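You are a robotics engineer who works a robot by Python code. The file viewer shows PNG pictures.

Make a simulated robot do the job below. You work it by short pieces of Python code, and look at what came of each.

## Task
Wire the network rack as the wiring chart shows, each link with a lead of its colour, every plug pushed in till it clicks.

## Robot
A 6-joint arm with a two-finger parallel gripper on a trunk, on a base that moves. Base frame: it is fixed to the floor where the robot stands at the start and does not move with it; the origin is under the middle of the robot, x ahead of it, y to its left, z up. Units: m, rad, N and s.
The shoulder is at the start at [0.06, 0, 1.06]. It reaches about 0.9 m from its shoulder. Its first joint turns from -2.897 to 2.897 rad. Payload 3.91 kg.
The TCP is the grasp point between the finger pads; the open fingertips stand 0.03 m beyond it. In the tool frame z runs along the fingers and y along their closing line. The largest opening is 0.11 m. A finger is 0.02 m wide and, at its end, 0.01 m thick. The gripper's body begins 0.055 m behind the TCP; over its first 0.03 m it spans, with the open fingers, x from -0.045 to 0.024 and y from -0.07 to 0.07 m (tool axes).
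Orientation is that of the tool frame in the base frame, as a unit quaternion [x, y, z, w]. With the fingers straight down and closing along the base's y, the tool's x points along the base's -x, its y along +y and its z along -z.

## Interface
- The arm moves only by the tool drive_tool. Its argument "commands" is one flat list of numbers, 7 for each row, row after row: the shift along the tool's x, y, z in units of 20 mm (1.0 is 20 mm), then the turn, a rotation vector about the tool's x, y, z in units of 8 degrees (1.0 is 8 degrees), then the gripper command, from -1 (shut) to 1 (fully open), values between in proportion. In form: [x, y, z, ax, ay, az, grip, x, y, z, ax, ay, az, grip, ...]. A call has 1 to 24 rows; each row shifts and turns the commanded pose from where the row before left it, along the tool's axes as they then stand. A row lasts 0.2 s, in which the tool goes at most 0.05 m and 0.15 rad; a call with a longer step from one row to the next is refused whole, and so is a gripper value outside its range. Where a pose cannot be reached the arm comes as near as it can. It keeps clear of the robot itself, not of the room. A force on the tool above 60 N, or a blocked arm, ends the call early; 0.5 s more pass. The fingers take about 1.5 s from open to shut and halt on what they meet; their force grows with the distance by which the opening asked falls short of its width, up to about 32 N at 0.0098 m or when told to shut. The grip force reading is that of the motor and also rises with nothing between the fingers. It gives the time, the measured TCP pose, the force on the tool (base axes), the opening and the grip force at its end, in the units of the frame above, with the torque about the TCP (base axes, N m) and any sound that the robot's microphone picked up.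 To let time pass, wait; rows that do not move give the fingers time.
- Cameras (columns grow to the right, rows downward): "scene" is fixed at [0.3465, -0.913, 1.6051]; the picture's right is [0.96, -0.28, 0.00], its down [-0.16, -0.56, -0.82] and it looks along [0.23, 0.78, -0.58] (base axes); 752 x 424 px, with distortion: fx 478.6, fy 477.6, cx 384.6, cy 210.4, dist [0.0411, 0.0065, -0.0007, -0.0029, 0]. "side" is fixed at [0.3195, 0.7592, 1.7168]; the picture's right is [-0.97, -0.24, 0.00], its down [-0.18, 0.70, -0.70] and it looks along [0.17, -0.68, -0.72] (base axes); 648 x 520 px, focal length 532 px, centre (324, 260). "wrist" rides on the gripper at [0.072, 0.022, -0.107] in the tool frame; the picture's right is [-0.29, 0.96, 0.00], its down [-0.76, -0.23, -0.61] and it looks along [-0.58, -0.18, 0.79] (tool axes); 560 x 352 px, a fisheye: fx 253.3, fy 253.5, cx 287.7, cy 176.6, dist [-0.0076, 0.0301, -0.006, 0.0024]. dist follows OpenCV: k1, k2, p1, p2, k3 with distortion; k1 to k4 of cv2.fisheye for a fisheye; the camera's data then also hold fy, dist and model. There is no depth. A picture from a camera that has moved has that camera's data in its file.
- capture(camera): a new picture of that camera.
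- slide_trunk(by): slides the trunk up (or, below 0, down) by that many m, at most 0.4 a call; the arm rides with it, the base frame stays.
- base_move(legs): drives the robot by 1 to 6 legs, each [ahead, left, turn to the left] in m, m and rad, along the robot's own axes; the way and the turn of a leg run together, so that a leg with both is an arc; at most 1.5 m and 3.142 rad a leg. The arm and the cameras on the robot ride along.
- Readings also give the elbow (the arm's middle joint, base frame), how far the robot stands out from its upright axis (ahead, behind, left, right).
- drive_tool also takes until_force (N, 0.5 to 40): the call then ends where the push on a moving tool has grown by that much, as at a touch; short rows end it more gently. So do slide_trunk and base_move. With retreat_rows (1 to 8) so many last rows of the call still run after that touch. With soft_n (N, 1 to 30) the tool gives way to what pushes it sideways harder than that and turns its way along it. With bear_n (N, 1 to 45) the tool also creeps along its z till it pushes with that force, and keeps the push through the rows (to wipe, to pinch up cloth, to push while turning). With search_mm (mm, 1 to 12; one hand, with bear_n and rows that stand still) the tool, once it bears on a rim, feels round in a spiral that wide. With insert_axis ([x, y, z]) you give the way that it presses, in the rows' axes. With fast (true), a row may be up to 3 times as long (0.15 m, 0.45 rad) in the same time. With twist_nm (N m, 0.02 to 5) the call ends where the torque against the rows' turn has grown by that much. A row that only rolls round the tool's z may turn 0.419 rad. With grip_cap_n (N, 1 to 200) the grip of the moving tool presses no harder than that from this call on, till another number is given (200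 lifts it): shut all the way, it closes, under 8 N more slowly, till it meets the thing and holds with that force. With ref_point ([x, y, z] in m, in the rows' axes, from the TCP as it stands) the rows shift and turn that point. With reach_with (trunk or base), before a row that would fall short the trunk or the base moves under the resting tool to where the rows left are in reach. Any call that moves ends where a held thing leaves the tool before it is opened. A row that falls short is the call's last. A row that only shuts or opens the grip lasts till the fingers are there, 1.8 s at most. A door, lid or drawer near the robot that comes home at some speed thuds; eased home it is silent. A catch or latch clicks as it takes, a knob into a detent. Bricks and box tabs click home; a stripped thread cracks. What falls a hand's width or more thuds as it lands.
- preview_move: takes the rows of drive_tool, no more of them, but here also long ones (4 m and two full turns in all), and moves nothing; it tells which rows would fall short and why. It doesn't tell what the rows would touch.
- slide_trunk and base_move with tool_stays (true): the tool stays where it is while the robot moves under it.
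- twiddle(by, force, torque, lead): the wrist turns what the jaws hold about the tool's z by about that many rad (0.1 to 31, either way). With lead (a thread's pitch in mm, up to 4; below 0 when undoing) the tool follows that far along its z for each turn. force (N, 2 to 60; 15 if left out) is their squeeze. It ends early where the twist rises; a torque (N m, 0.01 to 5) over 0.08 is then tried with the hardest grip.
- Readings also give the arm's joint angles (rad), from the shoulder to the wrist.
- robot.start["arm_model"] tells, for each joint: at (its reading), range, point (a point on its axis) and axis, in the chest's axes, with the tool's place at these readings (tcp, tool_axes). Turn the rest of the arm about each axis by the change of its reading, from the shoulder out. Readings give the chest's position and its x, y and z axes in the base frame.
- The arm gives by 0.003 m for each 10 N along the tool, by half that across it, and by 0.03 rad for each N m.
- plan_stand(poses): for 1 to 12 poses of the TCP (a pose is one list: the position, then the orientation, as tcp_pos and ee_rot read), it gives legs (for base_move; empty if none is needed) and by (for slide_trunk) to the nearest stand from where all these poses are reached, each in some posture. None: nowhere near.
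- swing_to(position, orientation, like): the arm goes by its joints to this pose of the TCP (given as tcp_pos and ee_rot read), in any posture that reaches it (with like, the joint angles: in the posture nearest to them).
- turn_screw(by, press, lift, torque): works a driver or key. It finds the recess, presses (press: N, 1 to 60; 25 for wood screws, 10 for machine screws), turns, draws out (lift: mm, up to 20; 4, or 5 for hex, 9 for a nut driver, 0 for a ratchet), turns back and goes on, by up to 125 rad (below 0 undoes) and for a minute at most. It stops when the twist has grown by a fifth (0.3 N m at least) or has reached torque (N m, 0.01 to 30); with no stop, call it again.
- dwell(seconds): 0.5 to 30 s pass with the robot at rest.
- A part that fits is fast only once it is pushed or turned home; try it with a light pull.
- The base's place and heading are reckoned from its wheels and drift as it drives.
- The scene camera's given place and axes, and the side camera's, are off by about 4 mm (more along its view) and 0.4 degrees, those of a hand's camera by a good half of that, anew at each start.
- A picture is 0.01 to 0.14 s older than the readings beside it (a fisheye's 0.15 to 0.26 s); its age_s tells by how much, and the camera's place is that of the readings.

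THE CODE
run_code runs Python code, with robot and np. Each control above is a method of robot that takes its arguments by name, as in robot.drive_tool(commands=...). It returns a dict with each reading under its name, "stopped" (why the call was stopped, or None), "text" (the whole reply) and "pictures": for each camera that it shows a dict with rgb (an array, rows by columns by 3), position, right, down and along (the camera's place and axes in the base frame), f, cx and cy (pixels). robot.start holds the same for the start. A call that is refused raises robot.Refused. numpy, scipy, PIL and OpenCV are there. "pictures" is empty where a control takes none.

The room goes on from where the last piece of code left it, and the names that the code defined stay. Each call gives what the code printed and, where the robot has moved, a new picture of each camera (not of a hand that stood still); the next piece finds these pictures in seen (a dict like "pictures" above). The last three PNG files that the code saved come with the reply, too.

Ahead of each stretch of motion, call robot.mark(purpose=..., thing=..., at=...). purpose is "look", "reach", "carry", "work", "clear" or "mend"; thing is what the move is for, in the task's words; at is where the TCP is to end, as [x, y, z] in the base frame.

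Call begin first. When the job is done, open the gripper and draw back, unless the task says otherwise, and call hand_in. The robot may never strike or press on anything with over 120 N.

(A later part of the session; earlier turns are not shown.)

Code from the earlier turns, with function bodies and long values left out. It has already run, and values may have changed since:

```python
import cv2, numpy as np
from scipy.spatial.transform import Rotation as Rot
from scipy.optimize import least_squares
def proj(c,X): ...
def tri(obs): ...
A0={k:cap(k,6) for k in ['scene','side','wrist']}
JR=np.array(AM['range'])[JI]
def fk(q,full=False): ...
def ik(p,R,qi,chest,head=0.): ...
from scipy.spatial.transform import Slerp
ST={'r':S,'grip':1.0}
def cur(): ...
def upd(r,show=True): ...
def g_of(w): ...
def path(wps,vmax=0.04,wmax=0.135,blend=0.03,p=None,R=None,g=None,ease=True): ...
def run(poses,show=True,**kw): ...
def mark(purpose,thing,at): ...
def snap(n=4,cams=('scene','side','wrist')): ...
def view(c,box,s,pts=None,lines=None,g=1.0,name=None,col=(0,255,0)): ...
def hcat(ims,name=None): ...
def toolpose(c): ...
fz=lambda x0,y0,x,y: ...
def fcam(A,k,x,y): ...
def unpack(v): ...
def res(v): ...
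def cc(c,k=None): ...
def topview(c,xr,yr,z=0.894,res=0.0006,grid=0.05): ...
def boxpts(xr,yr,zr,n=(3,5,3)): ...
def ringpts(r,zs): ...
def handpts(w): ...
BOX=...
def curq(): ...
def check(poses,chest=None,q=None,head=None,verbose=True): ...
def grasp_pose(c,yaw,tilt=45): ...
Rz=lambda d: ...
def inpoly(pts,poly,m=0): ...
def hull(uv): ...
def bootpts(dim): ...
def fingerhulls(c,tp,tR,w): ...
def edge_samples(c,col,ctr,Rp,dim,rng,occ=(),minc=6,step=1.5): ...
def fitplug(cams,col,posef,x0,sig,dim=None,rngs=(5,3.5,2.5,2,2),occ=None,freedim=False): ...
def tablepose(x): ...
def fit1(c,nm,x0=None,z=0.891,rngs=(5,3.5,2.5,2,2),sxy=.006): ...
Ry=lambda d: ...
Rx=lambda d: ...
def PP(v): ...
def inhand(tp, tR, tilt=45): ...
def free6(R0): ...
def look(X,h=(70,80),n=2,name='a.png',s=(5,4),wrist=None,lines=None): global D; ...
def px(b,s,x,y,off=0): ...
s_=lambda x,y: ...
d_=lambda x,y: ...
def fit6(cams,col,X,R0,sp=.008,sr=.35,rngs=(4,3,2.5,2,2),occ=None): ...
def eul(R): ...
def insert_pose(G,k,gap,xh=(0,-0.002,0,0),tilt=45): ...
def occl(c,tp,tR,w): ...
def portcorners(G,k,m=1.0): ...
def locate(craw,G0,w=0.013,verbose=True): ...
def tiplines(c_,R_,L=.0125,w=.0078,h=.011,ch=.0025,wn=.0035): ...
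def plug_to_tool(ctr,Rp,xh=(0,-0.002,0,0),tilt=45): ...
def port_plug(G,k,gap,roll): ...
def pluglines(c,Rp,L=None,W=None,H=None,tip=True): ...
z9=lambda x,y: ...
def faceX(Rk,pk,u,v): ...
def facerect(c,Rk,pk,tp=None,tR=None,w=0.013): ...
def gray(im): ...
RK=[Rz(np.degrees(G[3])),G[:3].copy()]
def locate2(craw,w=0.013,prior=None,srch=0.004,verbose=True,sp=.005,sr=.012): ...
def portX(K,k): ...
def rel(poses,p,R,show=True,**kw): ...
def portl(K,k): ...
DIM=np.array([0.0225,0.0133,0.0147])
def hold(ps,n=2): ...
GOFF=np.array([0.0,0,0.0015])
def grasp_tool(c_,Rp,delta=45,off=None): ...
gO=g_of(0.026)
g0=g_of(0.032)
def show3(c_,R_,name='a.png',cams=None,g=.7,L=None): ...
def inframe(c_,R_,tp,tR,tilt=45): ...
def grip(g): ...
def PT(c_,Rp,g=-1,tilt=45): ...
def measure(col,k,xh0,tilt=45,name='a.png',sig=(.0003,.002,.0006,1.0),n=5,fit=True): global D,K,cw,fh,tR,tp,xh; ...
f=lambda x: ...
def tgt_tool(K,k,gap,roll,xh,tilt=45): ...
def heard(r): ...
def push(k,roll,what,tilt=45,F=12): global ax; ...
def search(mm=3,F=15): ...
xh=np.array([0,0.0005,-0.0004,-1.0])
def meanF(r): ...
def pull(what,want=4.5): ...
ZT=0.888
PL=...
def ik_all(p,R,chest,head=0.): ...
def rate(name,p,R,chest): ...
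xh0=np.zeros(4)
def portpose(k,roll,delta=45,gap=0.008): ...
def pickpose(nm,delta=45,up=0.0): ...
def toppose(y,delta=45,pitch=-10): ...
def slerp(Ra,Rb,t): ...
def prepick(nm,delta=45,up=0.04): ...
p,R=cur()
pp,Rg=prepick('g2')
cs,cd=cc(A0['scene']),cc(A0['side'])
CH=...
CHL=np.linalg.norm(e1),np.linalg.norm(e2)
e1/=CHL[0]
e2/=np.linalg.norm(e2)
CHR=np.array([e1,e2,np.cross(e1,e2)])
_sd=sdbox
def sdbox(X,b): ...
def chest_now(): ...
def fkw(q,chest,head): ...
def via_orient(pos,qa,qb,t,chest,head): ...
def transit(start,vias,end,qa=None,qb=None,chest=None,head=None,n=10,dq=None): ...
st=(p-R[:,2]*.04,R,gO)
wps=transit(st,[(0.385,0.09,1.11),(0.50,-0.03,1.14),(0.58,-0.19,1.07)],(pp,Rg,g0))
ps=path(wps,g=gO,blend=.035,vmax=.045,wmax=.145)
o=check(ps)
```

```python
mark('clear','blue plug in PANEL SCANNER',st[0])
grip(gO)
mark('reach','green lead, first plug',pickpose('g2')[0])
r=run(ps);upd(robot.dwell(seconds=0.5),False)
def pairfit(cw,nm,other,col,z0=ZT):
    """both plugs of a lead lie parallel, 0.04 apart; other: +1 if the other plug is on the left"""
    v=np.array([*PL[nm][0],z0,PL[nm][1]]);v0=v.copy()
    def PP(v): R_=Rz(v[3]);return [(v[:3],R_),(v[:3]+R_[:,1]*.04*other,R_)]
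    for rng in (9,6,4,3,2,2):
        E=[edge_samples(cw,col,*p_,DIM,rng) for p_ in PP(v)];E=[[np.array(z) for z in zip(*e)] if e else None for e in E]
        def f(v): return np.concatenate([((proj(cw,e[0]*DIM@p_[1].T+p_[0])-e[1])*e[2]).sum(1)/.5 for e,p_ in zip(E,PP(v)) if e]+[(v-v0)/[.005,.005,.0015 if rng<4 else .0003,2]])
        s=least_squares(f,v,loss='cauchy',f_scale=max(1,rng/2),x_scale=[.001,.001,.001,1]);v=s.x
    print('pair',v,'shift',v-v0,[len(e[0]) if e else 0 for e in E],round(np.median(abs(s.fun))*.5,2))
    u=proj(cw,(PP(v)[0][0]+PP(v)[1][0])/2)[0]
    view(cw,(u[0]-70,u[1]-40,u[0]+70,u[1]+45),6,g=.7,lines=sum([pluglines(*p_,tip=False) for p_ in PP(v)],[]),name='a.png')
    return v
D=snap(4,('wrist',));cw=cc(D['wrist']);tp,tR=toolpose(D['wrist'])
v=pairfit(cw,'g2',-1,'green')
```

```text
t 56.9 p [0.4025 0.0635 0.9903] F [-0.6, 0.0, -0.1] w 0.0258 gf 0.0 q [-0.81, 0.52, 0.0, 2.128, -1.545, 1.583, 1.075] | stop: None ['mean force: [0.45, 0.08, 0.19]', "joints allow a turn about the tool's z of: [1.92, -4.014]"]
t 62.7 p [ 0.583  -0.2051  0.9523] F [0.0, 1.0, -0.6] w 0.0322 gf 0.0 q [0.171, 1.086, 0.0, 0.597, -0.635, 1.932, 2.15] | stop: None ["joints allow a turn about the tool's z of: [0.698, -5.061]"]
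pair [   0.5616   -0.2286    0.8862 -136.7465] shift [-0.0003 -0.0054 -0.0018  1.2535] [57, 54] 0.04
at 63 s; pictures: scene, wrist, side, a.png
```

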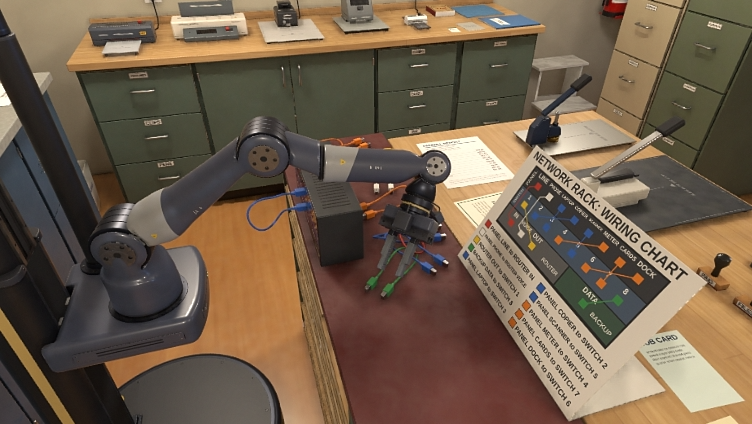

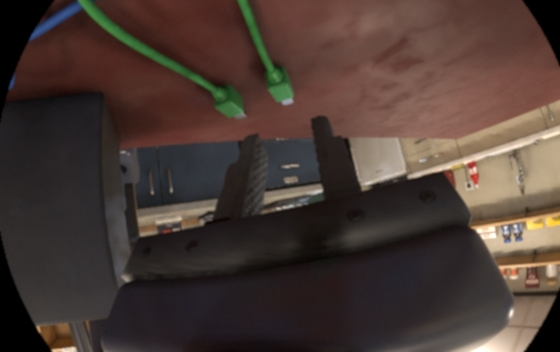

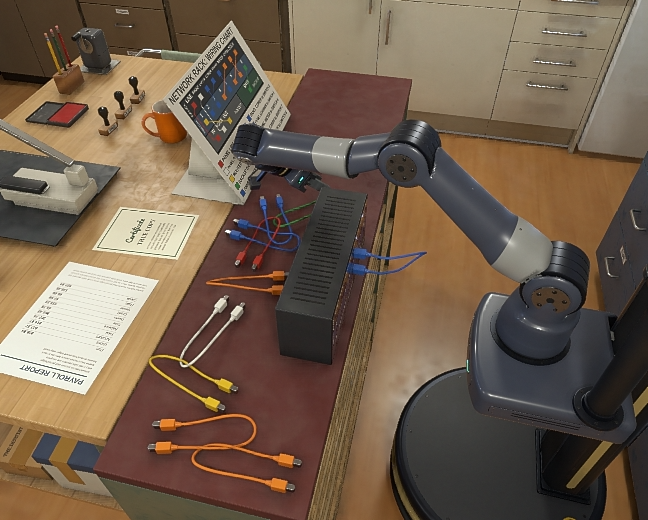

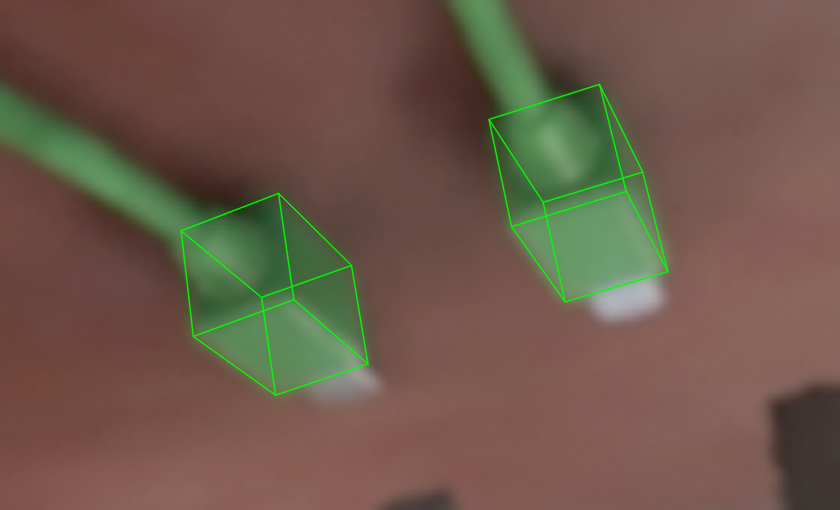

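```python
def descend_grip(cp,Rp,what,col,delta=45,off=None,w=0.032,close=True):
    global D,cw,tp,tR,xh
    pg,Rg=grasp_tool(np.array(cp),Rp,delta,off);g=g_of(w)
    ps=path([(pg+[0,0,.016],Rg,g),(pg,Rg,g)],vmax=.014,blend=.008,p=tp,R=tR);o=check(ps,verbose=False);print(o['clr'],o['err'])
    mark('reach',what,pg)
    r=rel(ps,tp,tR)
    if r['stopped'] or np.linalg.norm(r['contact_force'])>4 or not close: return r
    r=grip(-1);o_=-(GOFF if off is None else off);xh=np.array([o_[0],o_[2],0,0]);return r
def inhandfit(col,tilt=45,name='a.png',n=3,sig=(.0003,.002,.0006,.3)):
    global D,cw,tp,tR,xh
    D=snap(n,('wrist',));cw=cc(D['wrist']);tp,tR=toolpose(D['wrist']);fh=inhand(tp,tR,tilt)
    occ=[h for s_,h in fingerhulls(cw,tp,tR,0.013)]
    x,o=fitplug([cw],col,fh,xh,sig,rngs=(3,2.5,2,2),occ=[occ]);print('in hand',x,o['n'],o['med'])
    u=proj(cw,fh(x)[0])[0];b=(u[0]-30,u[1]-28,u[0]+30,u[1]+28)
    hcat([view(cw,b,6,g=.55),view(cw,b,6,g=.55,lines=pluglines(*fh(x),tip=False))],name);return x
r=descend_grip(v[:3],Rz(v[3]),'green lead, first plug','green')
x=inhandfit('green')
```

```text
{('table', 'body'): (0.025, 4), ('table', 'fing'): (-0.001, 4)} 0.0
t 64.7 p [ 0.5777 -0.2116  0.9097] F [-0.2, 0.4, 0.0] w 0.0322 gf 0.0 q [0.178, 1.108, 0.0, 0.689, -0.627, 1.829, 2.199] | stop: None ["joints allow a turn about the tool's z of: [0.698, -5.061]"]
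t 65.4 p [ 0.5783 -0.2101  0.9082] F [0.2, 0.5, 0.0] w 0.0129 gf 31.2 q [0.178, 1.101, 0.0, 0.7, -0.625, 1.822, 2.206] | stop: None ['mean force: [0.24, 0.1, -0.12]', "joints allow a turn about the tool's z of: [0.698, -5.061]"]
in hand [-0.0001 -0.0003 -0.0004 -0.1553] [14] 0.26271626773439494
at 65 s; pictures: scene, wrist, side, a.png
```

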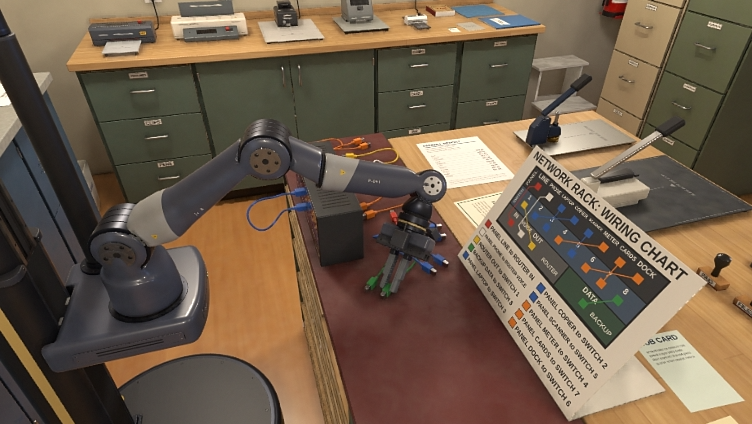

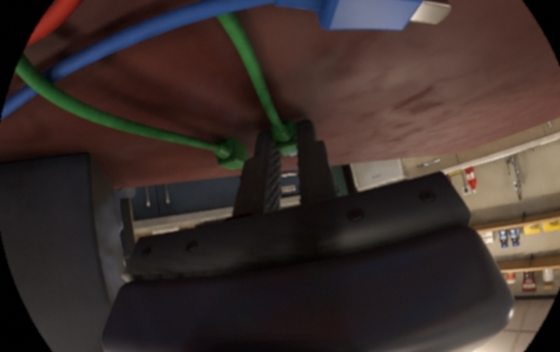

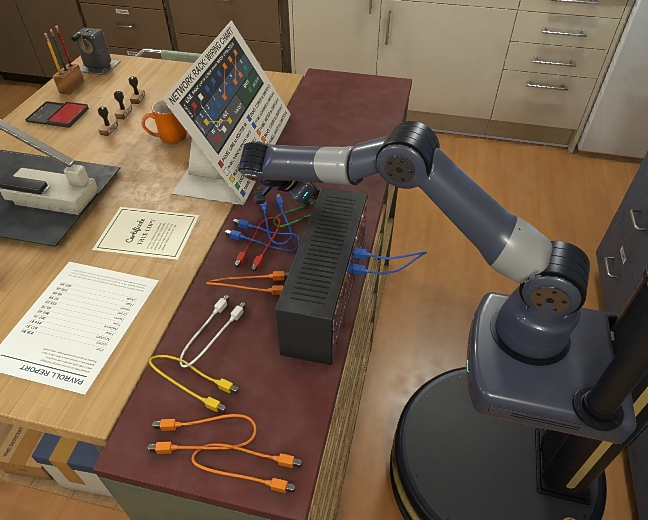

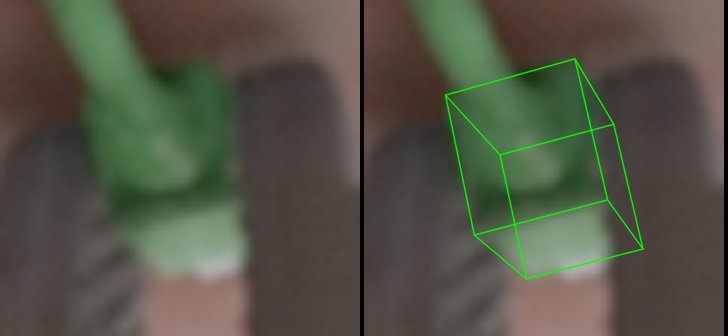

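```python
xh=np.array([0,-0.0005,-0.0003,0])
def plugpose_now(tilt=45):
    p,R=cur();return inhand(p,R,tilt)(xh)
c0,R0=plugpose_now();y0=eul(R0)[0]
w1=[PT(c0+[-.004,-.004,.025],R0),PT(c0+[-.035,-.04,.10],Rz(y0+8)@Ry(-8)),PT((0.53,-0.25,1.12),Rz(y0+35)@Ry(-10))]
w2=[PT((0.54,-0.23,1.24),Rz(-62)@Rx(18)),PT((0.56,-0.19,1.345),Rz(-25)@Rx(55)),PT((0.57,-0.11,1.35),Rz(-5)@Rx(82)),PT((0.57,-0.05,1.345),Rx(90))]
ps=path(w1+w2,vmax=.03,wmax=.14,blend=.025);o=check(ps);print(o['Q'][::3].round(2))
```

```text
{'n': 28, 'err': np.float64(0.0), 'elbx': np.float64(0.086), 'step': array([0.07, 0.08, 0.07, 0.21, 0.1 , 0.15]), 'marg': array([2.16, 0.97, 0.65, 1.32, 0.15, 0.82]), 'q': array([0.56, 0.27, 1.16, 1.54, 1.35, 0.14]), 'minq5': np.float64(0.97), 'clr': {('rack', 'body'): (0.028, 2), ('table', 'fing'): (0.014, 0)}}
[[ 0.18  1.1   0.7  -0.62  1.82  2.21]
 [ 0.19  0.98  0.77 -0.75  1.85  2.08]
 [ 0.17  0.78  0.91 -0.89  1.76  1.87]
 [ 0.13  0.56  1.01 -0.94  1.6   1.62]
 [ 0.18  0.33  1.1  -0.75  1.31  1.34]
 [ 0.32  0.19  1.08 -0.33  1.1   0.91]
 [ 0.52  0.17  1.01  0.3   1.08  0.51]
 [ 0.68  0.24  0.91  0.86  1.23  0.23]
 [ 0.69  0.29  0.97  1.25  1.34  0.18]
 [ 0.59  0.28  1.13  1.51  1.36  0.15]]
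at 65 s; pictures: none, as the robot has not moved
```

```python
mark('carry','green lead to SWITCH 8',ps[-1][0])
r=run(ps);upd(robot.dwell(seconds=1.0),False)
look([0.53,-0.06,1.12],h=(70,85),s=(4,3.2))
```

```text
t 70.9 p [ 0.5434 -0.1558  1.355 ] F [0.5, -0.6, -0.3] w 0.0129 gf 31.5 q [0.695, 0.297, 0.0, 0.962, 1.253, 1.349, 0.18] | stop: None ["joints allow a turn about the tool's z of: [2.793, -3.142]"]
t 72.3 p [ 0.547  -0.0741  1.3464] F [-0.4, 0.1, 0.5] w 0.0129 gf 31.6 q [0.567, 0.269, 0.0, 1.161, 1.541, 1.349, 0.147] | stop: None ["joints allow a turn about the tool's z of: [2.793, -3.142]"]
boxes (281, 72, 421, 242) (232, 52, 407, 264) second starts at 564
at 74 s; pictures: scene, wrist, side, a.png
```

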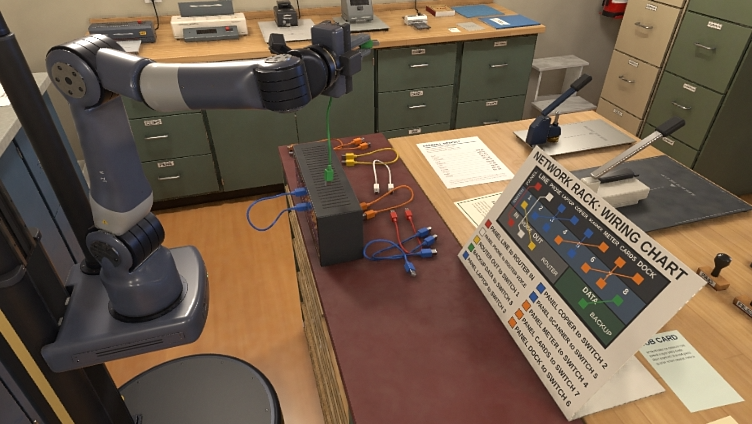

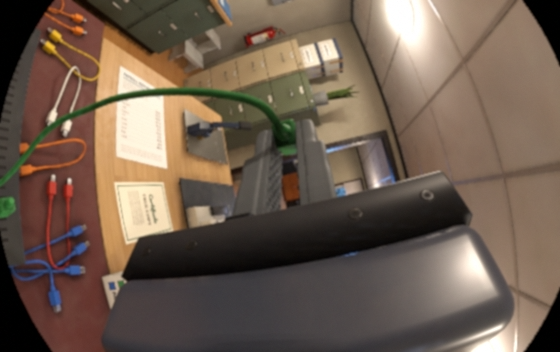

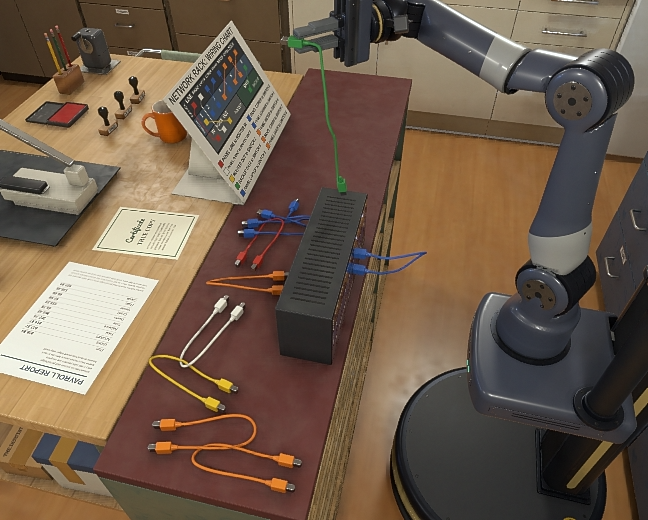

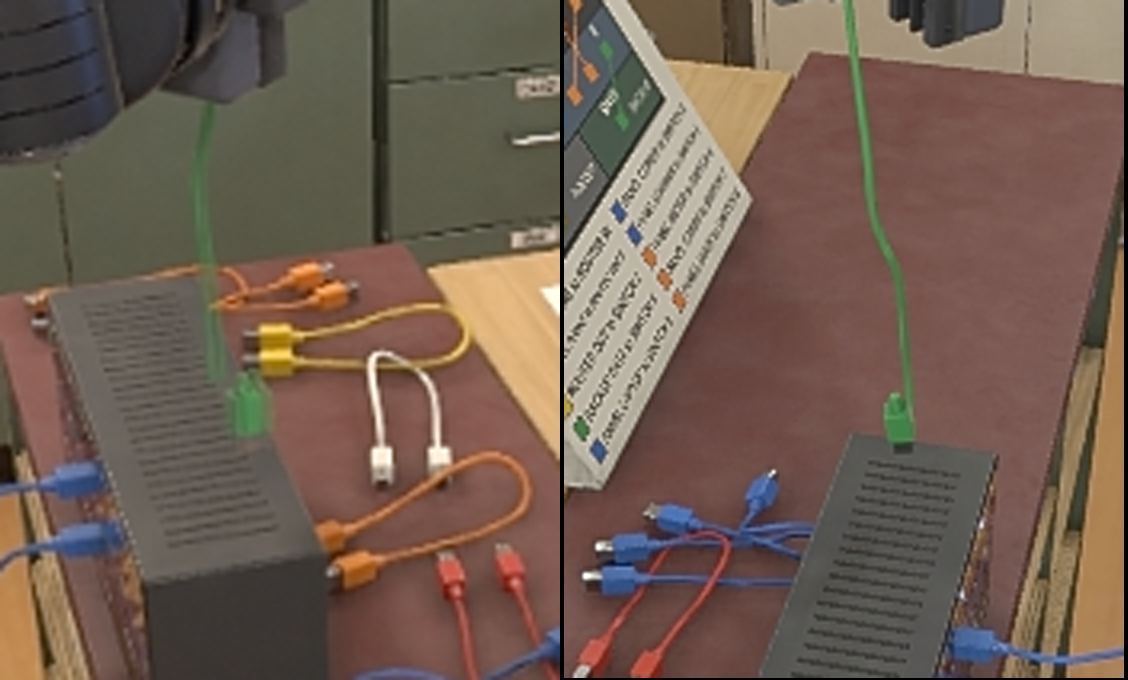

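```python
def colmask(c,col):
    f=c['rgb'].astype(float);R_,G_,B_=f[...,0],f[...,1],f[...,2]
    return {'green':(G_>R_*1.35)&(G_>B_*1.35)&(G_>60),'blue':(B_>R_*1.45)&(B_>G_*1.2)&(B_>70),'red':(R_>G_*2.2)&(R_>B_*2.4)&(R_>130),
            'orange':(R_>170)&(R_>G_*1.55)&(G_>B_*1.7)&(G_>70),'yellow':(R_>140)&(G_>B_*2.3)&(G_>R_*.72),'white':(f.min(2)>165)}[col]
def findplug(cs,cd,col,X,rad=0.07):
    cand=[]
    for c in(cs,cd):
        m=cv2.blur(colmask(c,col).astype(np.float32),(6,6));u=proj(c,X)[0];rp=rad*c['f']/np.linalg.norm(X-c['position'])
        Y,Xg=np.mgrid[:m.shape[0],:m.shape[1]];m[(Xg-u[0])**2+(Y-u[1])**2>rp**2]=0;m=cv2.GaussianBlur(m,(0,0),1.5);l=[]
        for _ in range(4):
            j,i=np.unravel_index(m.argmax(),m.shape)
            if m[j,i]<.3:break
            l.append((np.array([i-.5,j-.5]),m[j,i]));m[(Xg-i)**2+(Y-j)**2<64]=0
        cand.append(l)
    best=None
    for a,sa in cand[0]:
        for b,sb in cand[1]:
            Xt,e=tri([(cs,a),(cd,b)]);sc_=e.sum()*.15-sa-sb+np.linalg.norm(Xt-X)*5
            if best is None or sc_<best[0]: best=(sc_,Xt,e)
    return (best[1],best[2]) if best else (None,None)
for i in range(5):
    r=upd(robot.dwell(seconds=0.5),False);d=snap(1,('scene','side'))
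    print(r['time'],*findplug(cc(d['scene']),cc(d['side']),'green',np.array([.51,-.05,1.06])))
```

```text
77.6 [ 0.5029 -0.0291  1.072 ] [0.7631 0.8502]
78.3 [ 0.5105 -0.0389  1.0733] [0.1419 0.1487]
79.1 [ 0.5382 -0.0236  1.0726] [0.1644 0.1775]
79.8 [ 0.5142 -0.0255  1.0729] [0.5473 0.612 ]
80.5 [ 0.5042 -0.0373  1.0734] [0.1032 0.1048]
at 81 s; pictures: scene, wrist, side
```

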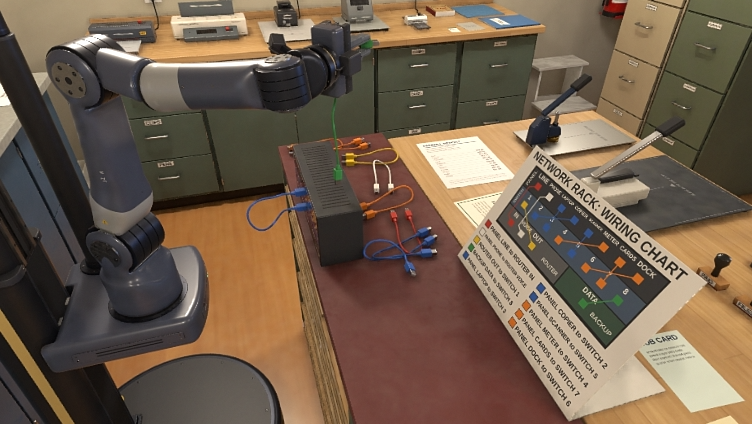

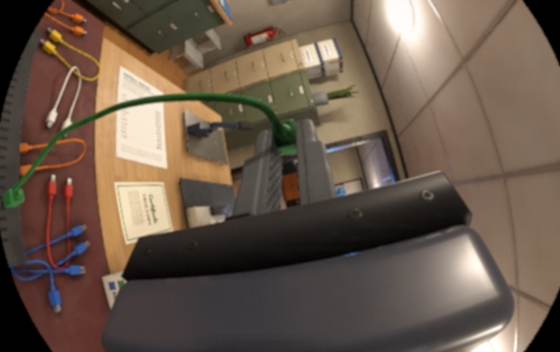

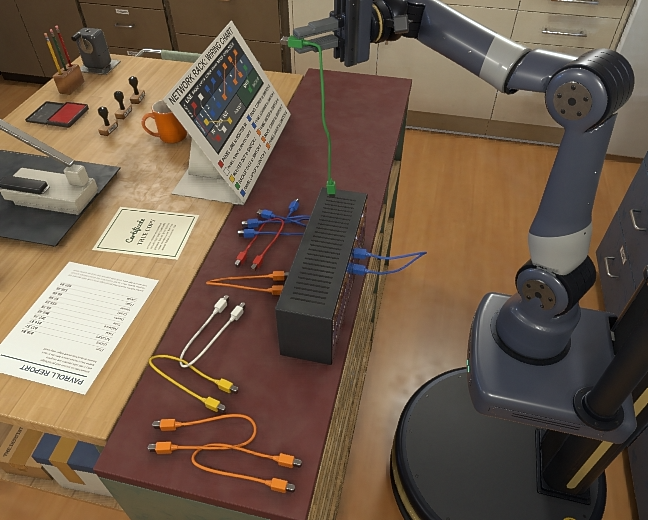

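```python
def shaped(wps,vmax=.03,wmax=.14,nb=5,p=None,R=None):
    """path smoothed over one swing of the hanging lead (about 1 s)"""
    if p is None:p,R=cur()
    ps=path(wps,vmax=vmax,wmax=wmax,blend=.004,ease=False,p=p,R=R);full=[(p,R,ps[0][2])]*(nb-1)+ps+[ps[-1]]*(nb-1)
    return [(np.mean([f[0] for f in full[i:i+nb]],0),Rot.from_matrix([f[1] for f in full[i:i+nb]]).mean().as_matrix(),full[i+nb-1][2]) for i in range(len(full)-nb+1)]
Rr=Rx(90)
ps=shaped([PT((0.556,-0.05,1.305),Rr),PT((0.515,-0.052,1.225),Rr),PT((0.45,-0.06,1.13),Rr),PT((0.405,-0.068,1.065),Rr)],vmax=.02);check(ps)
mark('carry','green lead to SWITCH 8',ps[-1][0])
r=run(ps);upd(robot.dwell(seconds=0.5),False)
look([0.46,-0.04,1.02],h=(45,40),s=(7,5.6))
```

```text
{'n': 21, 'err': np.float64(0.0), 'elbx': np.float64(0.09), 'step': array([0.03, 0.02, 0.07, 0.02, 0.02, 0.06]), 'marg': array([1.94, 1.66, 0.59, 1.26, 0.34, 2.21]), 'q': array([ 0.92,  0.3 ,  2.06,  1.48,  1.66, -0.8 ]), 'minq5': np.float64(1.25), 'clr': {}}
t 85.4 p [ 0.3849 -0.087   1.064 ] F [-0.1, 0.1, 0.1] w 0.0129 gf 32.0 q [0.913, 0.307, 0.0, 2.059, 1.478, 1.663, -0.799] | stop: None ["joints allow a turn about the tool's z of: [3.665, -2.094]"]
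boxes (274, 158, 364, 238) (296, 161, 408, 261) second starts at 634
at 86 s; pictures: scene, wrist, side, a.png
```

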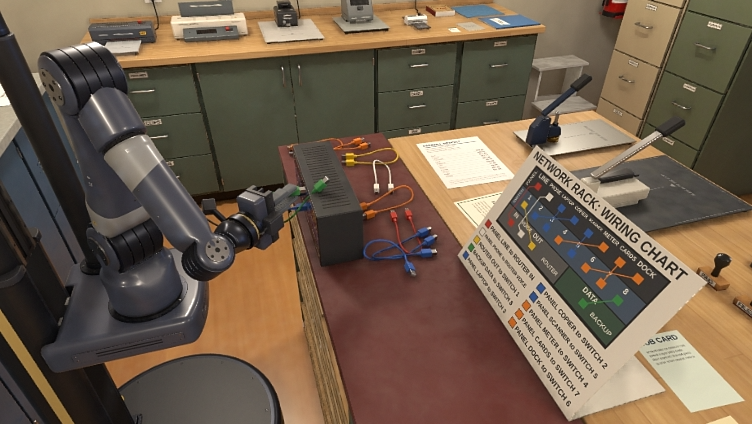

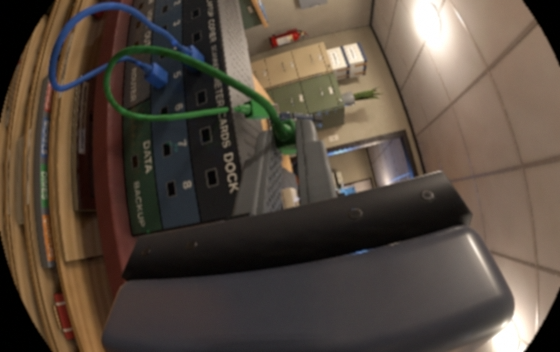

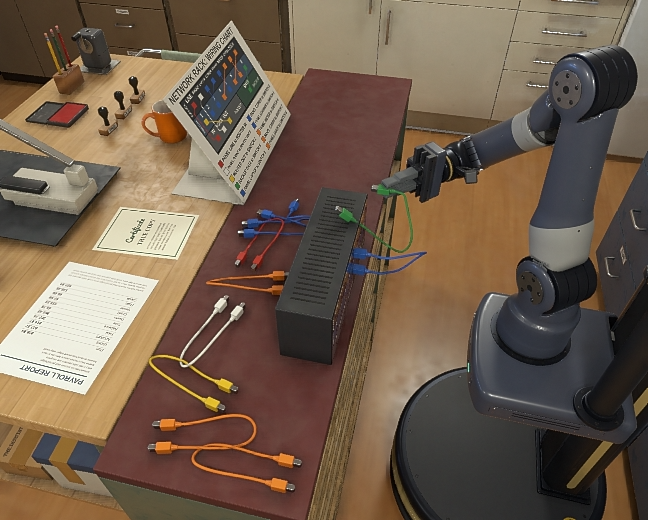

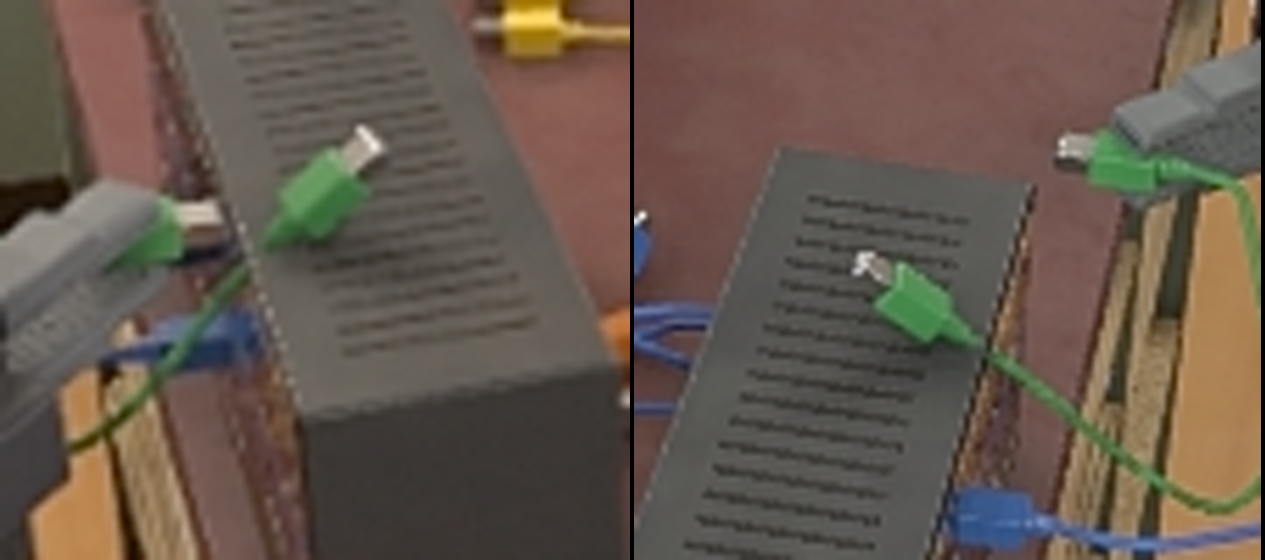

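```python
D=snap(3);cs,cd,cw=cc(D['scene']),cc(D['side']),cc(D['wrist'])
X,e=findplug(cs,cd,'green',np.array([.47,-.03,1.03]),.03);print(X,e)
for r0 in(0,45,90):
    c_,R_,o=fit6([cs,cd,cw],'green',X,Rz(-10)@Ry(-30)@Rx(r0));print(c_,eul(R_),o['med'],o['n'])
show3(c_,R_,L=[np.array([c_,c_])])
def trace(cA,pA,cB,pB):
    pB=np.array(pB,float);bb=np.vstack([np.linspace(pB[i],pB[i+1],15) for i in range(len(pB)-1)])
    return np.array([min((tri([(cA,np.array(u,float)),(cB,v)]) for v in bb),key=lambda t:t[1].sum())[0] for u in pA])
print(trace(cd,[(358,225),(380,239),(398,250),(409,246),(412,230),(408,205)],cw,[(240,110),(200,115),(150,118),(120,108),(107,85),(115,58),(140,48),(180,57),(220,75),(260,100)]))
```

```text
[ 0.4676 -0.0133  1.0326] [0.4557 0.5111]
[ 0.4678 -0.0127  1.0341] [  6.  -38.    6.4] 0.25023343108373247 [18, 22, 40]
[ 0.4667 -0.0117  1.0317] [  6.7 -33.4  42.1] 0.31662362760196755 [15, 19, 35]
[ 0.4681 -0.0126  1.0338] [  7.9 -37.8 100.9] 0.2854057795151406 [19, 21, 37]
[[ 0.4435 -0.016   1.0088]
 [ 0.3948  0.0109  1.0066]
 [ 0.3581  0.01    0.9848]
 [ 0.3399 -0.0068  0.9849]
 [ 0.3385 -0.0199  1.015 ]
 [ 0.3547 -0.0614  1.0403]]
at 86 s; pictures: a.png
```

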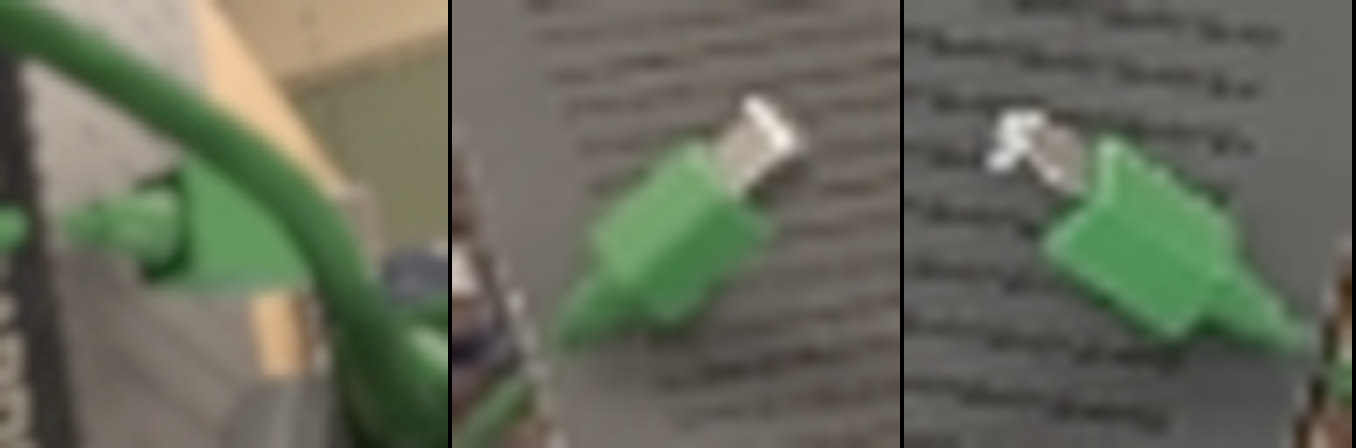

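```python
fin=tgt_tool(RK,(1,7),0.008,90,xh);p,R=cur();print(fin[0]-p)
mark('carry','green lead to SWITCH 8',fin[0])
r=upd(robot.slide_trunk(by=-0.11))
ps=path([(*fin,-1)],vmax=.01);check(ps);r=run(hold(ps))
measure('green',(1,7),xh,name='b.png',sig=(.0003,.002,.0006,.3))
Dw=D
look([0.45,-0.04,1.0],h=(45,40),s=(7,5.6))
cs,cd=cc(D['scene']),cc(D['side'])
X,e=findplug(cs,cd,'green',np.array([.47,-.02,1.03]),.03);print(X,e)
if X is not None:
    c_,R_,o=fit6([cs,cd],'green',X,R_);print(c_,eul(R_),o['med'],o['n'])
```

```text
[ 0.0052 -0.0078 -0.1182]
t 87.8 p [ 0.3848 -0.0872  0.9546] F [-0.7, 0.6, 0.4] w 0.0129 gf 32.1 q [0.913, 0.307, 0.0, 2.059, 1.48, 1.662, -0.799] | stop: None []
{'n': 3, 'err': np.float64(0.0), 'elbx': np.float64(0.112), 'step': array([0.  , 0.02, 0.01, 0.  , 0.  , 0.01]), 'marg': array([1.95, 1.7 , 0.6 , 1.39, 0.34, 2.18]), 'q': array([ 0.91,  0.36,  2.03,  1.47,  1.67, -0.82]), 'minq5': np.float64(1.57), 'clr': {('rack', 'fing'): (0.022, 2)}}
t 88.9 p [ 0.3906 -0.0968  0.9463] F [0.5, 0.3, -0.3] w 0.0129 gf 32.5 q [0.915, 0.358, 0.0, 2.032, 1.47, 1.667, -0.822] | stop: None ['mean force: [0.09, 0.14, -0.02]', "joints allow a turn about the tool's z of: [3.84, -2.094]"]
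patches 8 shift [-0.001   0.0006 -0.0003] rot [-0.0076  0.0078  0.0019] med px 0.1
xh [-0.     -0.0011 -0.0002 -2.929 ] [13] 0.19449165402672078
tip-port [-0.0072 -0.0055 -0.0003] [-3.1 -0.6 90.6]
boxes (270, 166, 360, 246) (300, 169, 413, 269) second starts at 634
[ 0.4486 -0.0021  1.0339] [0.0526 0.0538]
[ 0.4483 -0.0001  1.0395] [ 56.6 -57.   38.9] 0.07759831641891353 [15, 16]
at 89 s; pictures: scene, wrist, side, b.png, a.png
```

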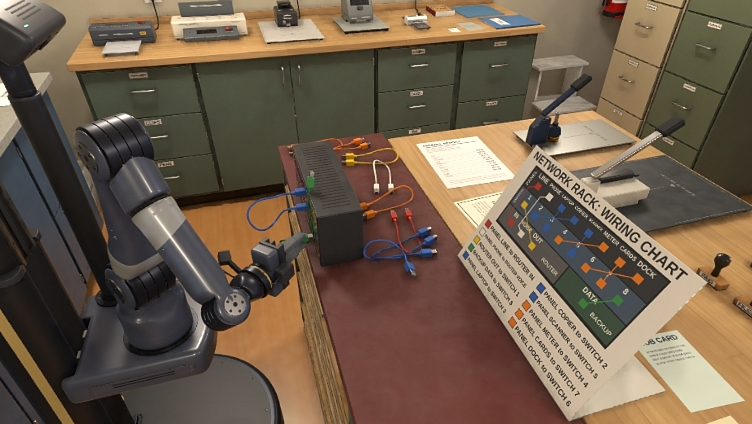

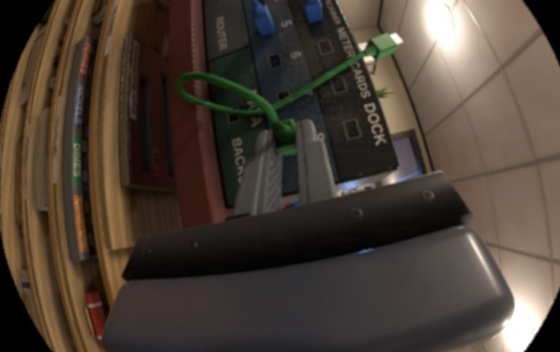

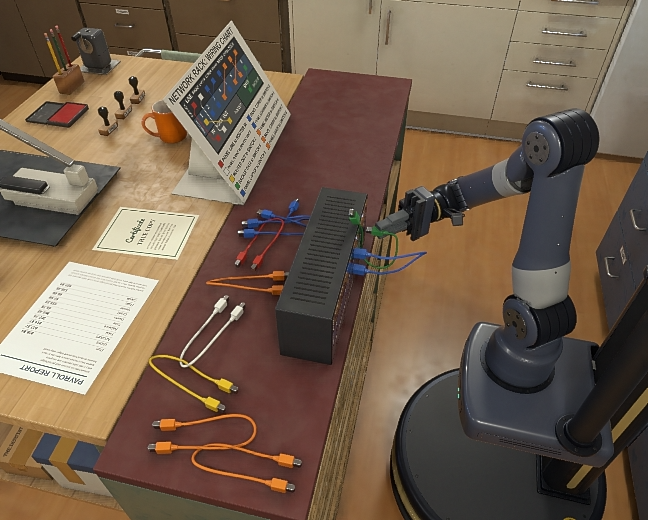

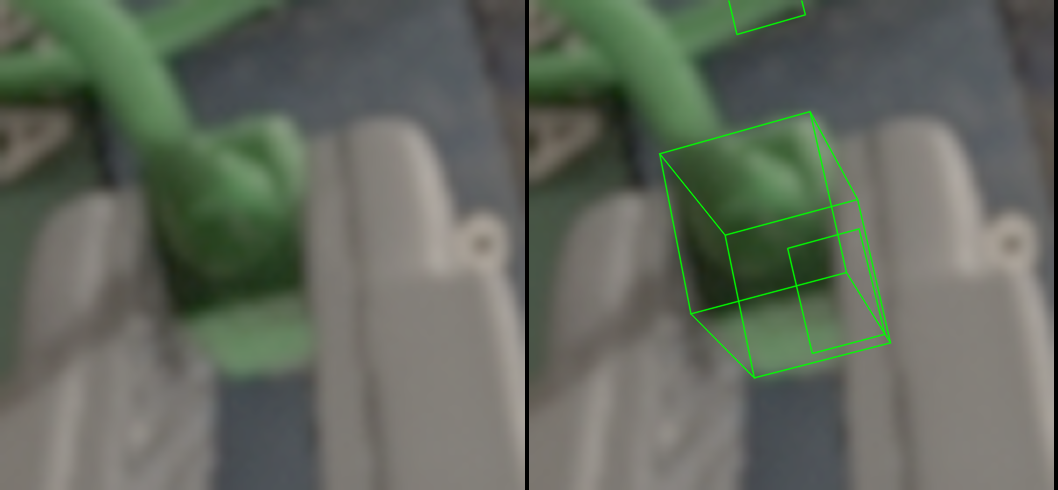

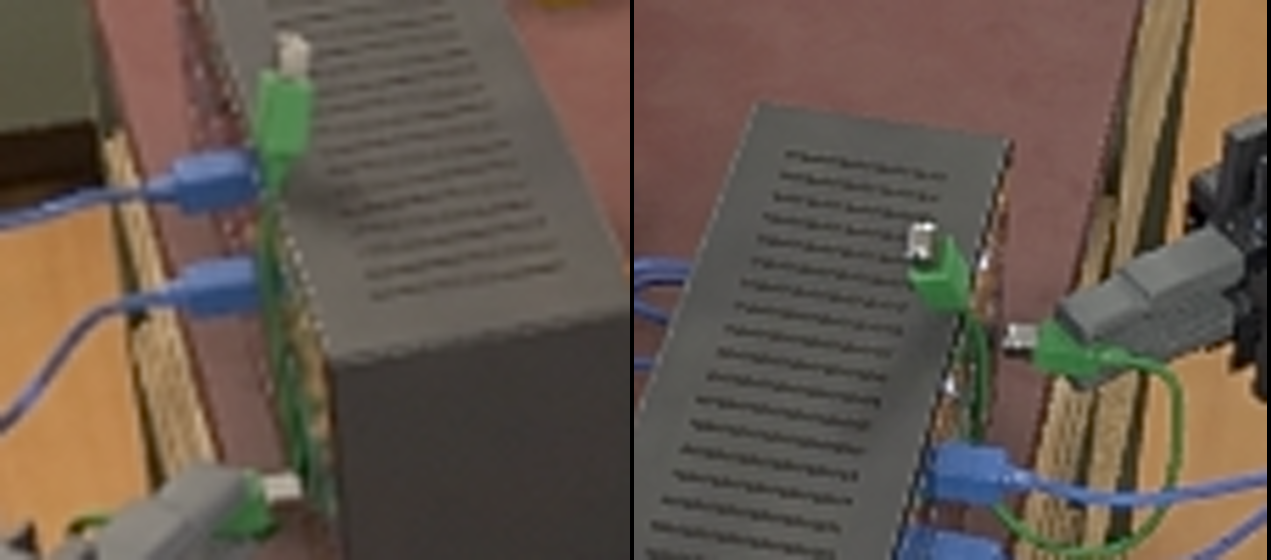

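```python
xh=np.array([0,-0.0008,-0.0003,0])
ps=path([PT((0.405,-0.06,1.05),Rr),PT((0.43,-0.045,1.125),Rr),PT((0.515,-0.04,1.16),Rr)],vmax=.022,blend=.025);check(ps)
mark('mend','green lead, free plug farther onto the rack top',ps[-1][0])
r=run(hold(ps))
def freeplug(col,X0,R0=None,rad=.06,cams=None):
    global cs,cd
    cs,cd=cc(D['scene']),cc(D['side'])
    X,e=findplug(cs,cd,col,np.array(X0),rad)
    if X is None: print('not found');return None,None
    best=None
    for yaw in(-30,0,30):
        for pit in(-30,0):
            c_,R_,o=fit6([cs,cd],col,X,Rz(yaw)@Ry(pit),rngs=(2.5,2,2));sc_=o['med']*30-sum(o['n'])*.2
            if best is None or sc_<best[0]:best=(sc_,c_,R_,o)
    _,c_,R_,o=best;print('free plug',c_,eul(R_),round(o['med'],2),o['n']);return c_,R_
look([0.48,-0.03,1.06],h=(50,45),s=(6,4.8))
c_,R_=freeplug('green',[.49,-.02,1.03])
```

```text
{'n': 14, 'err': np.float64(0.0), 'elbx': np.float64(0.044), 'step': array([0.04, 0.06, 0.06, 0.01, 0.04, 0.07]), 'marg': array([1.95, 1.49, 0.63, 1.28, 0.33, 2.22]), 'q': array([ 0.62,  0.15,  1.52,  1.59,  1.41, -0.1 ]), 'minq5': np.float64(1.31), 'clr': {('rack', 'fing'): (0.022, 0)}}
t 92.2 p [ 0.4944 -0.061   1.1603] F [-0.3, 0.0, 0.0] w 0.0129 gf 32.4 q [0.618, 0.148, 0.0, 1.522, 1.587, 1.407, -0.099] | stop: None ['mean force: [0.51, 0.04, -0.28]', "joints allow a turn about the tool's z of: [2.967, -2.793]"]
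boxes (276, 133, 376, 223) (279, 141, 404, 253) second starts at 604
not found
at 92 s; pictures: scene, wrist, side, a.png
```

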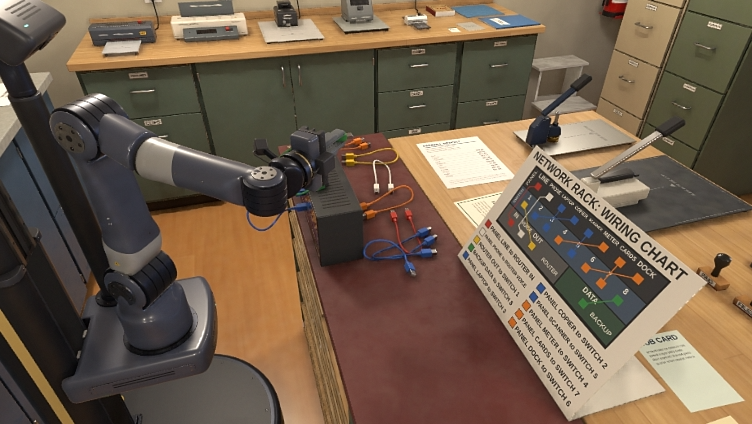

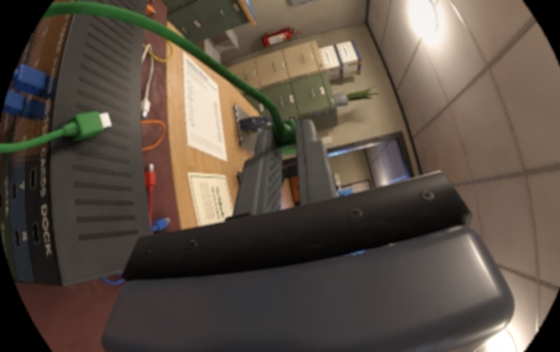

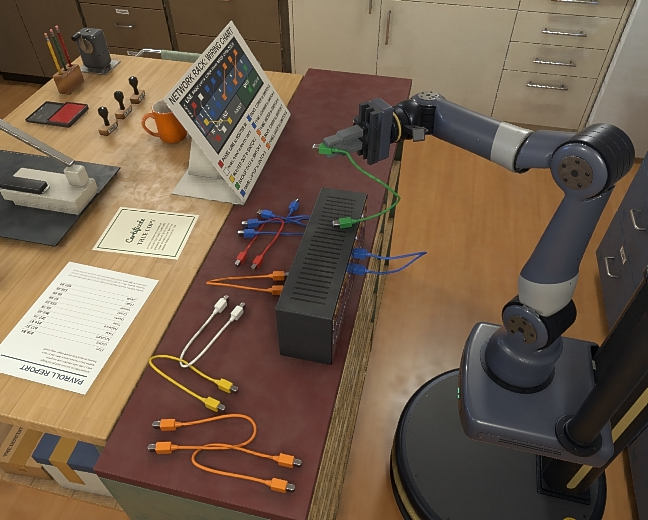

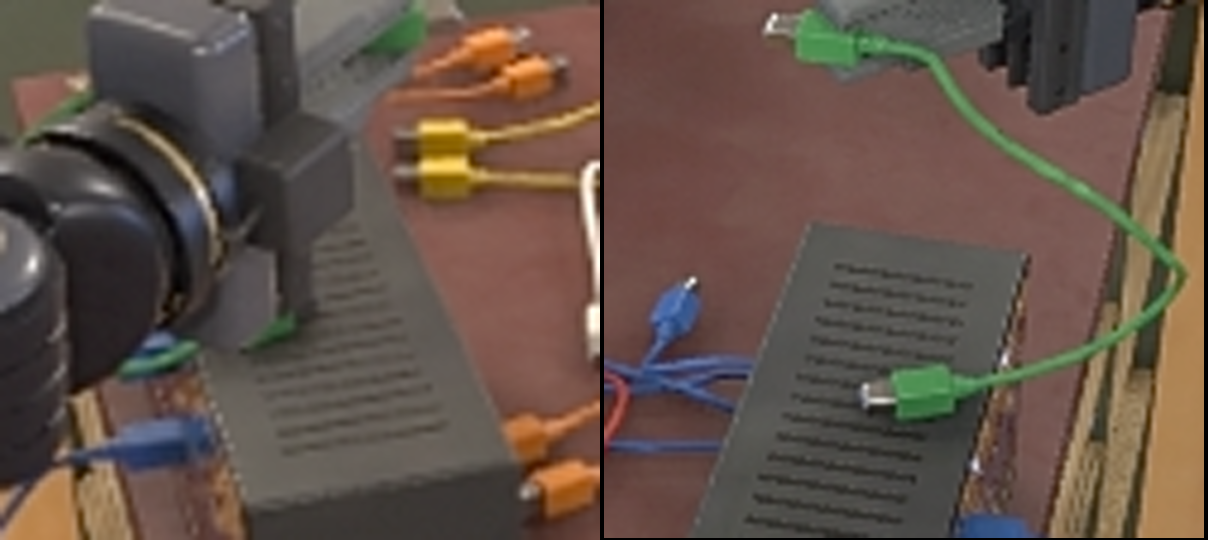

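```python
ps=path([PT((0.61,-0.04,1.14),Rr)],vmax=.018);check(ps)
mark('mend','green lead, free plug farther onto the rack top',ps[-1][0])
r=run(hold(ps))
look([0.5,-0.02,1.06],h=(50,45),s=(6,4.8))
cd,cw=cc(D['side']),cc(D['wrist'])
```

```text
{'n': 7, 'err': np.float64(0.0), 'elbx': np.float64(0.087), 'step': array([0.02, 0.04, 0.04, 0.  , 0.02, 0.01]), 'marg': array([2.25, 1.64, 1.15, 1.26, 0.61, 2.88]), 'q': array([ 0.5 ,  0.38,  1.31,  1.61,  1.28, -0.12]), 'minq5': np.float64(1.19), 'clr': {}}
t 94.5 p [ 0.5885 -0.0631  1.1377] F [-0.2, 0.1, -0.7] w 0.0129 gf 32.3 q [0.497, 0.377, 0.0, 1.318, 1.606, 1.281, -0.127] | stop: None ['mean force: [-0.12, 0.24, -0.25]', "joints allow a turn about the tool's z of: [3.142, -2.793]"]
boxes (284, 130, 384, 220) (268, 142, 393, 255) second starts at 604
at 95 s; pictures: scene, wrist, side, a.png
```

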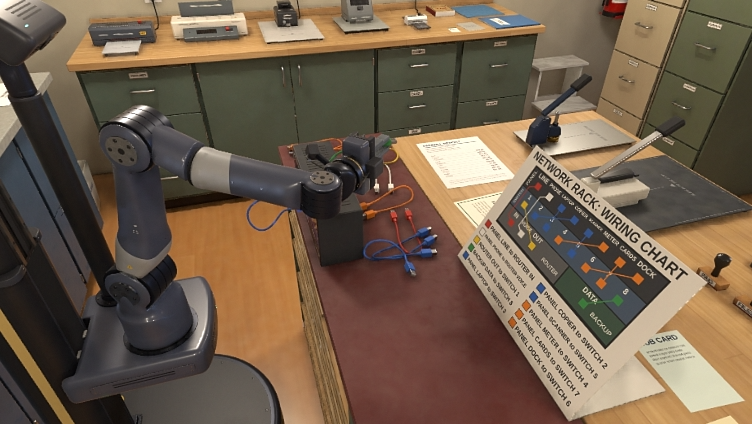

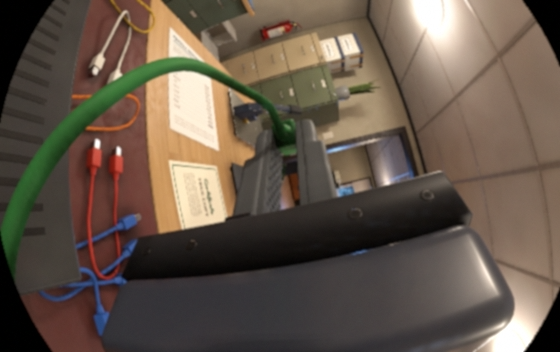

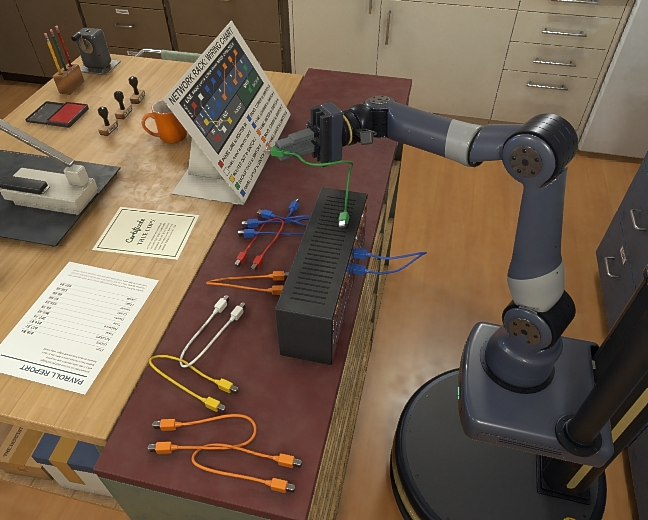

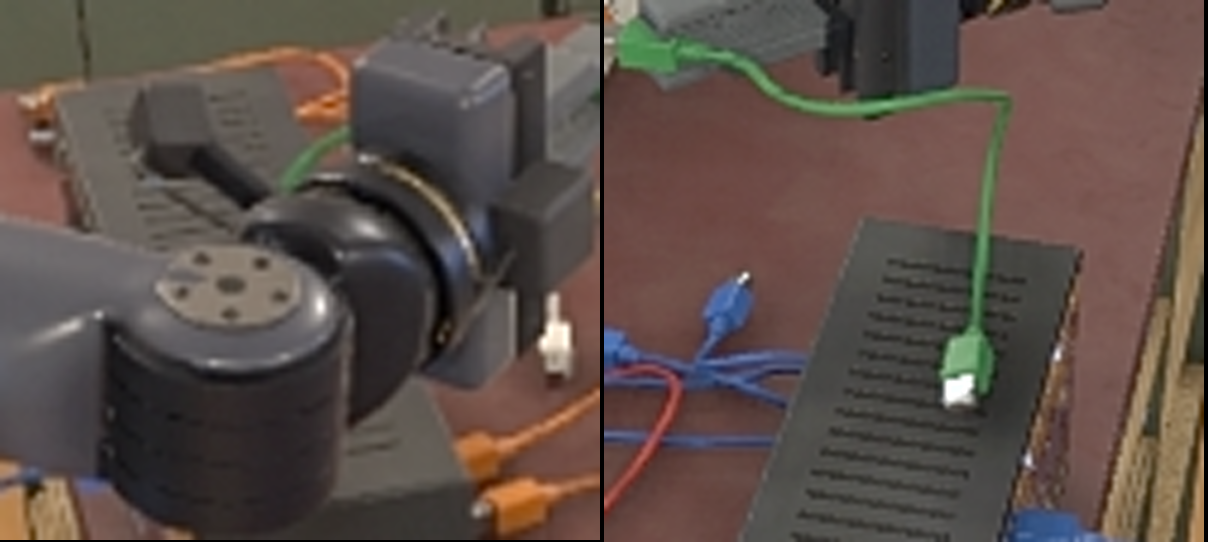

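```python
ps=shaped([PT((0.53,-0.03,1.25),Rr),PT((0.52,-0.025,1.305),Rr),PT((0.525,-0.027,1.33),Rr),PT((0.577,-0.05,1.33),Rr)],vmax=.016);check(ps)
mark('mend','green lead, free plug farther onto the rack top',ps[-1][0])
r=run(ps)
def track(col,X,n=3):
    for i in range(n):
        r=upd(robot.dwell(seconds=0.5),False);d=snap(1,('scene','side'))
        print(r['time'],*findplug(cc(d['scene']),cc(d['side']),col,np.array(X)))
track('green',[.52,-.03,1.06])
```

```text
{'n': 22, 'err': np.float64(0.0), 'elbx': np.float64(0.08), 'step': array([0.01, 0.04, 0.06, 0.01, 0.01, 0.05]), 'marg': array([2.28, 1.62, 0.74, 1.26, 0.63, 2.54]), 'q': array([0.56, 0.35, 0.77, 1.47, 1.36, 0.46]), 'minq5': np.float64(1.19), 'clr': {}}
t 99.4 p [ 0.5554 -0.0695  1.3317] F [-0.5, 0.2, -0.2] w 0.0129 gf 32.4 q [0.552, 0.346, 0.0, 0.777, 1.473, 1.363, 0.457] | stop: None ["joints allow a turn about the tool's z of: [2.443, -3.316]"]
99.9 [ 0.522  -0.0135  1.0593] [0.1191 0.1268]
100.7 [ 0.5185 -0.0421  1.0567] [0.508  0.5541]
101.4 [ 0.5219 -0.0535  1.06  ] [0.1856 0.1944]
at 101 s; pictures: scene, wrist, side
```

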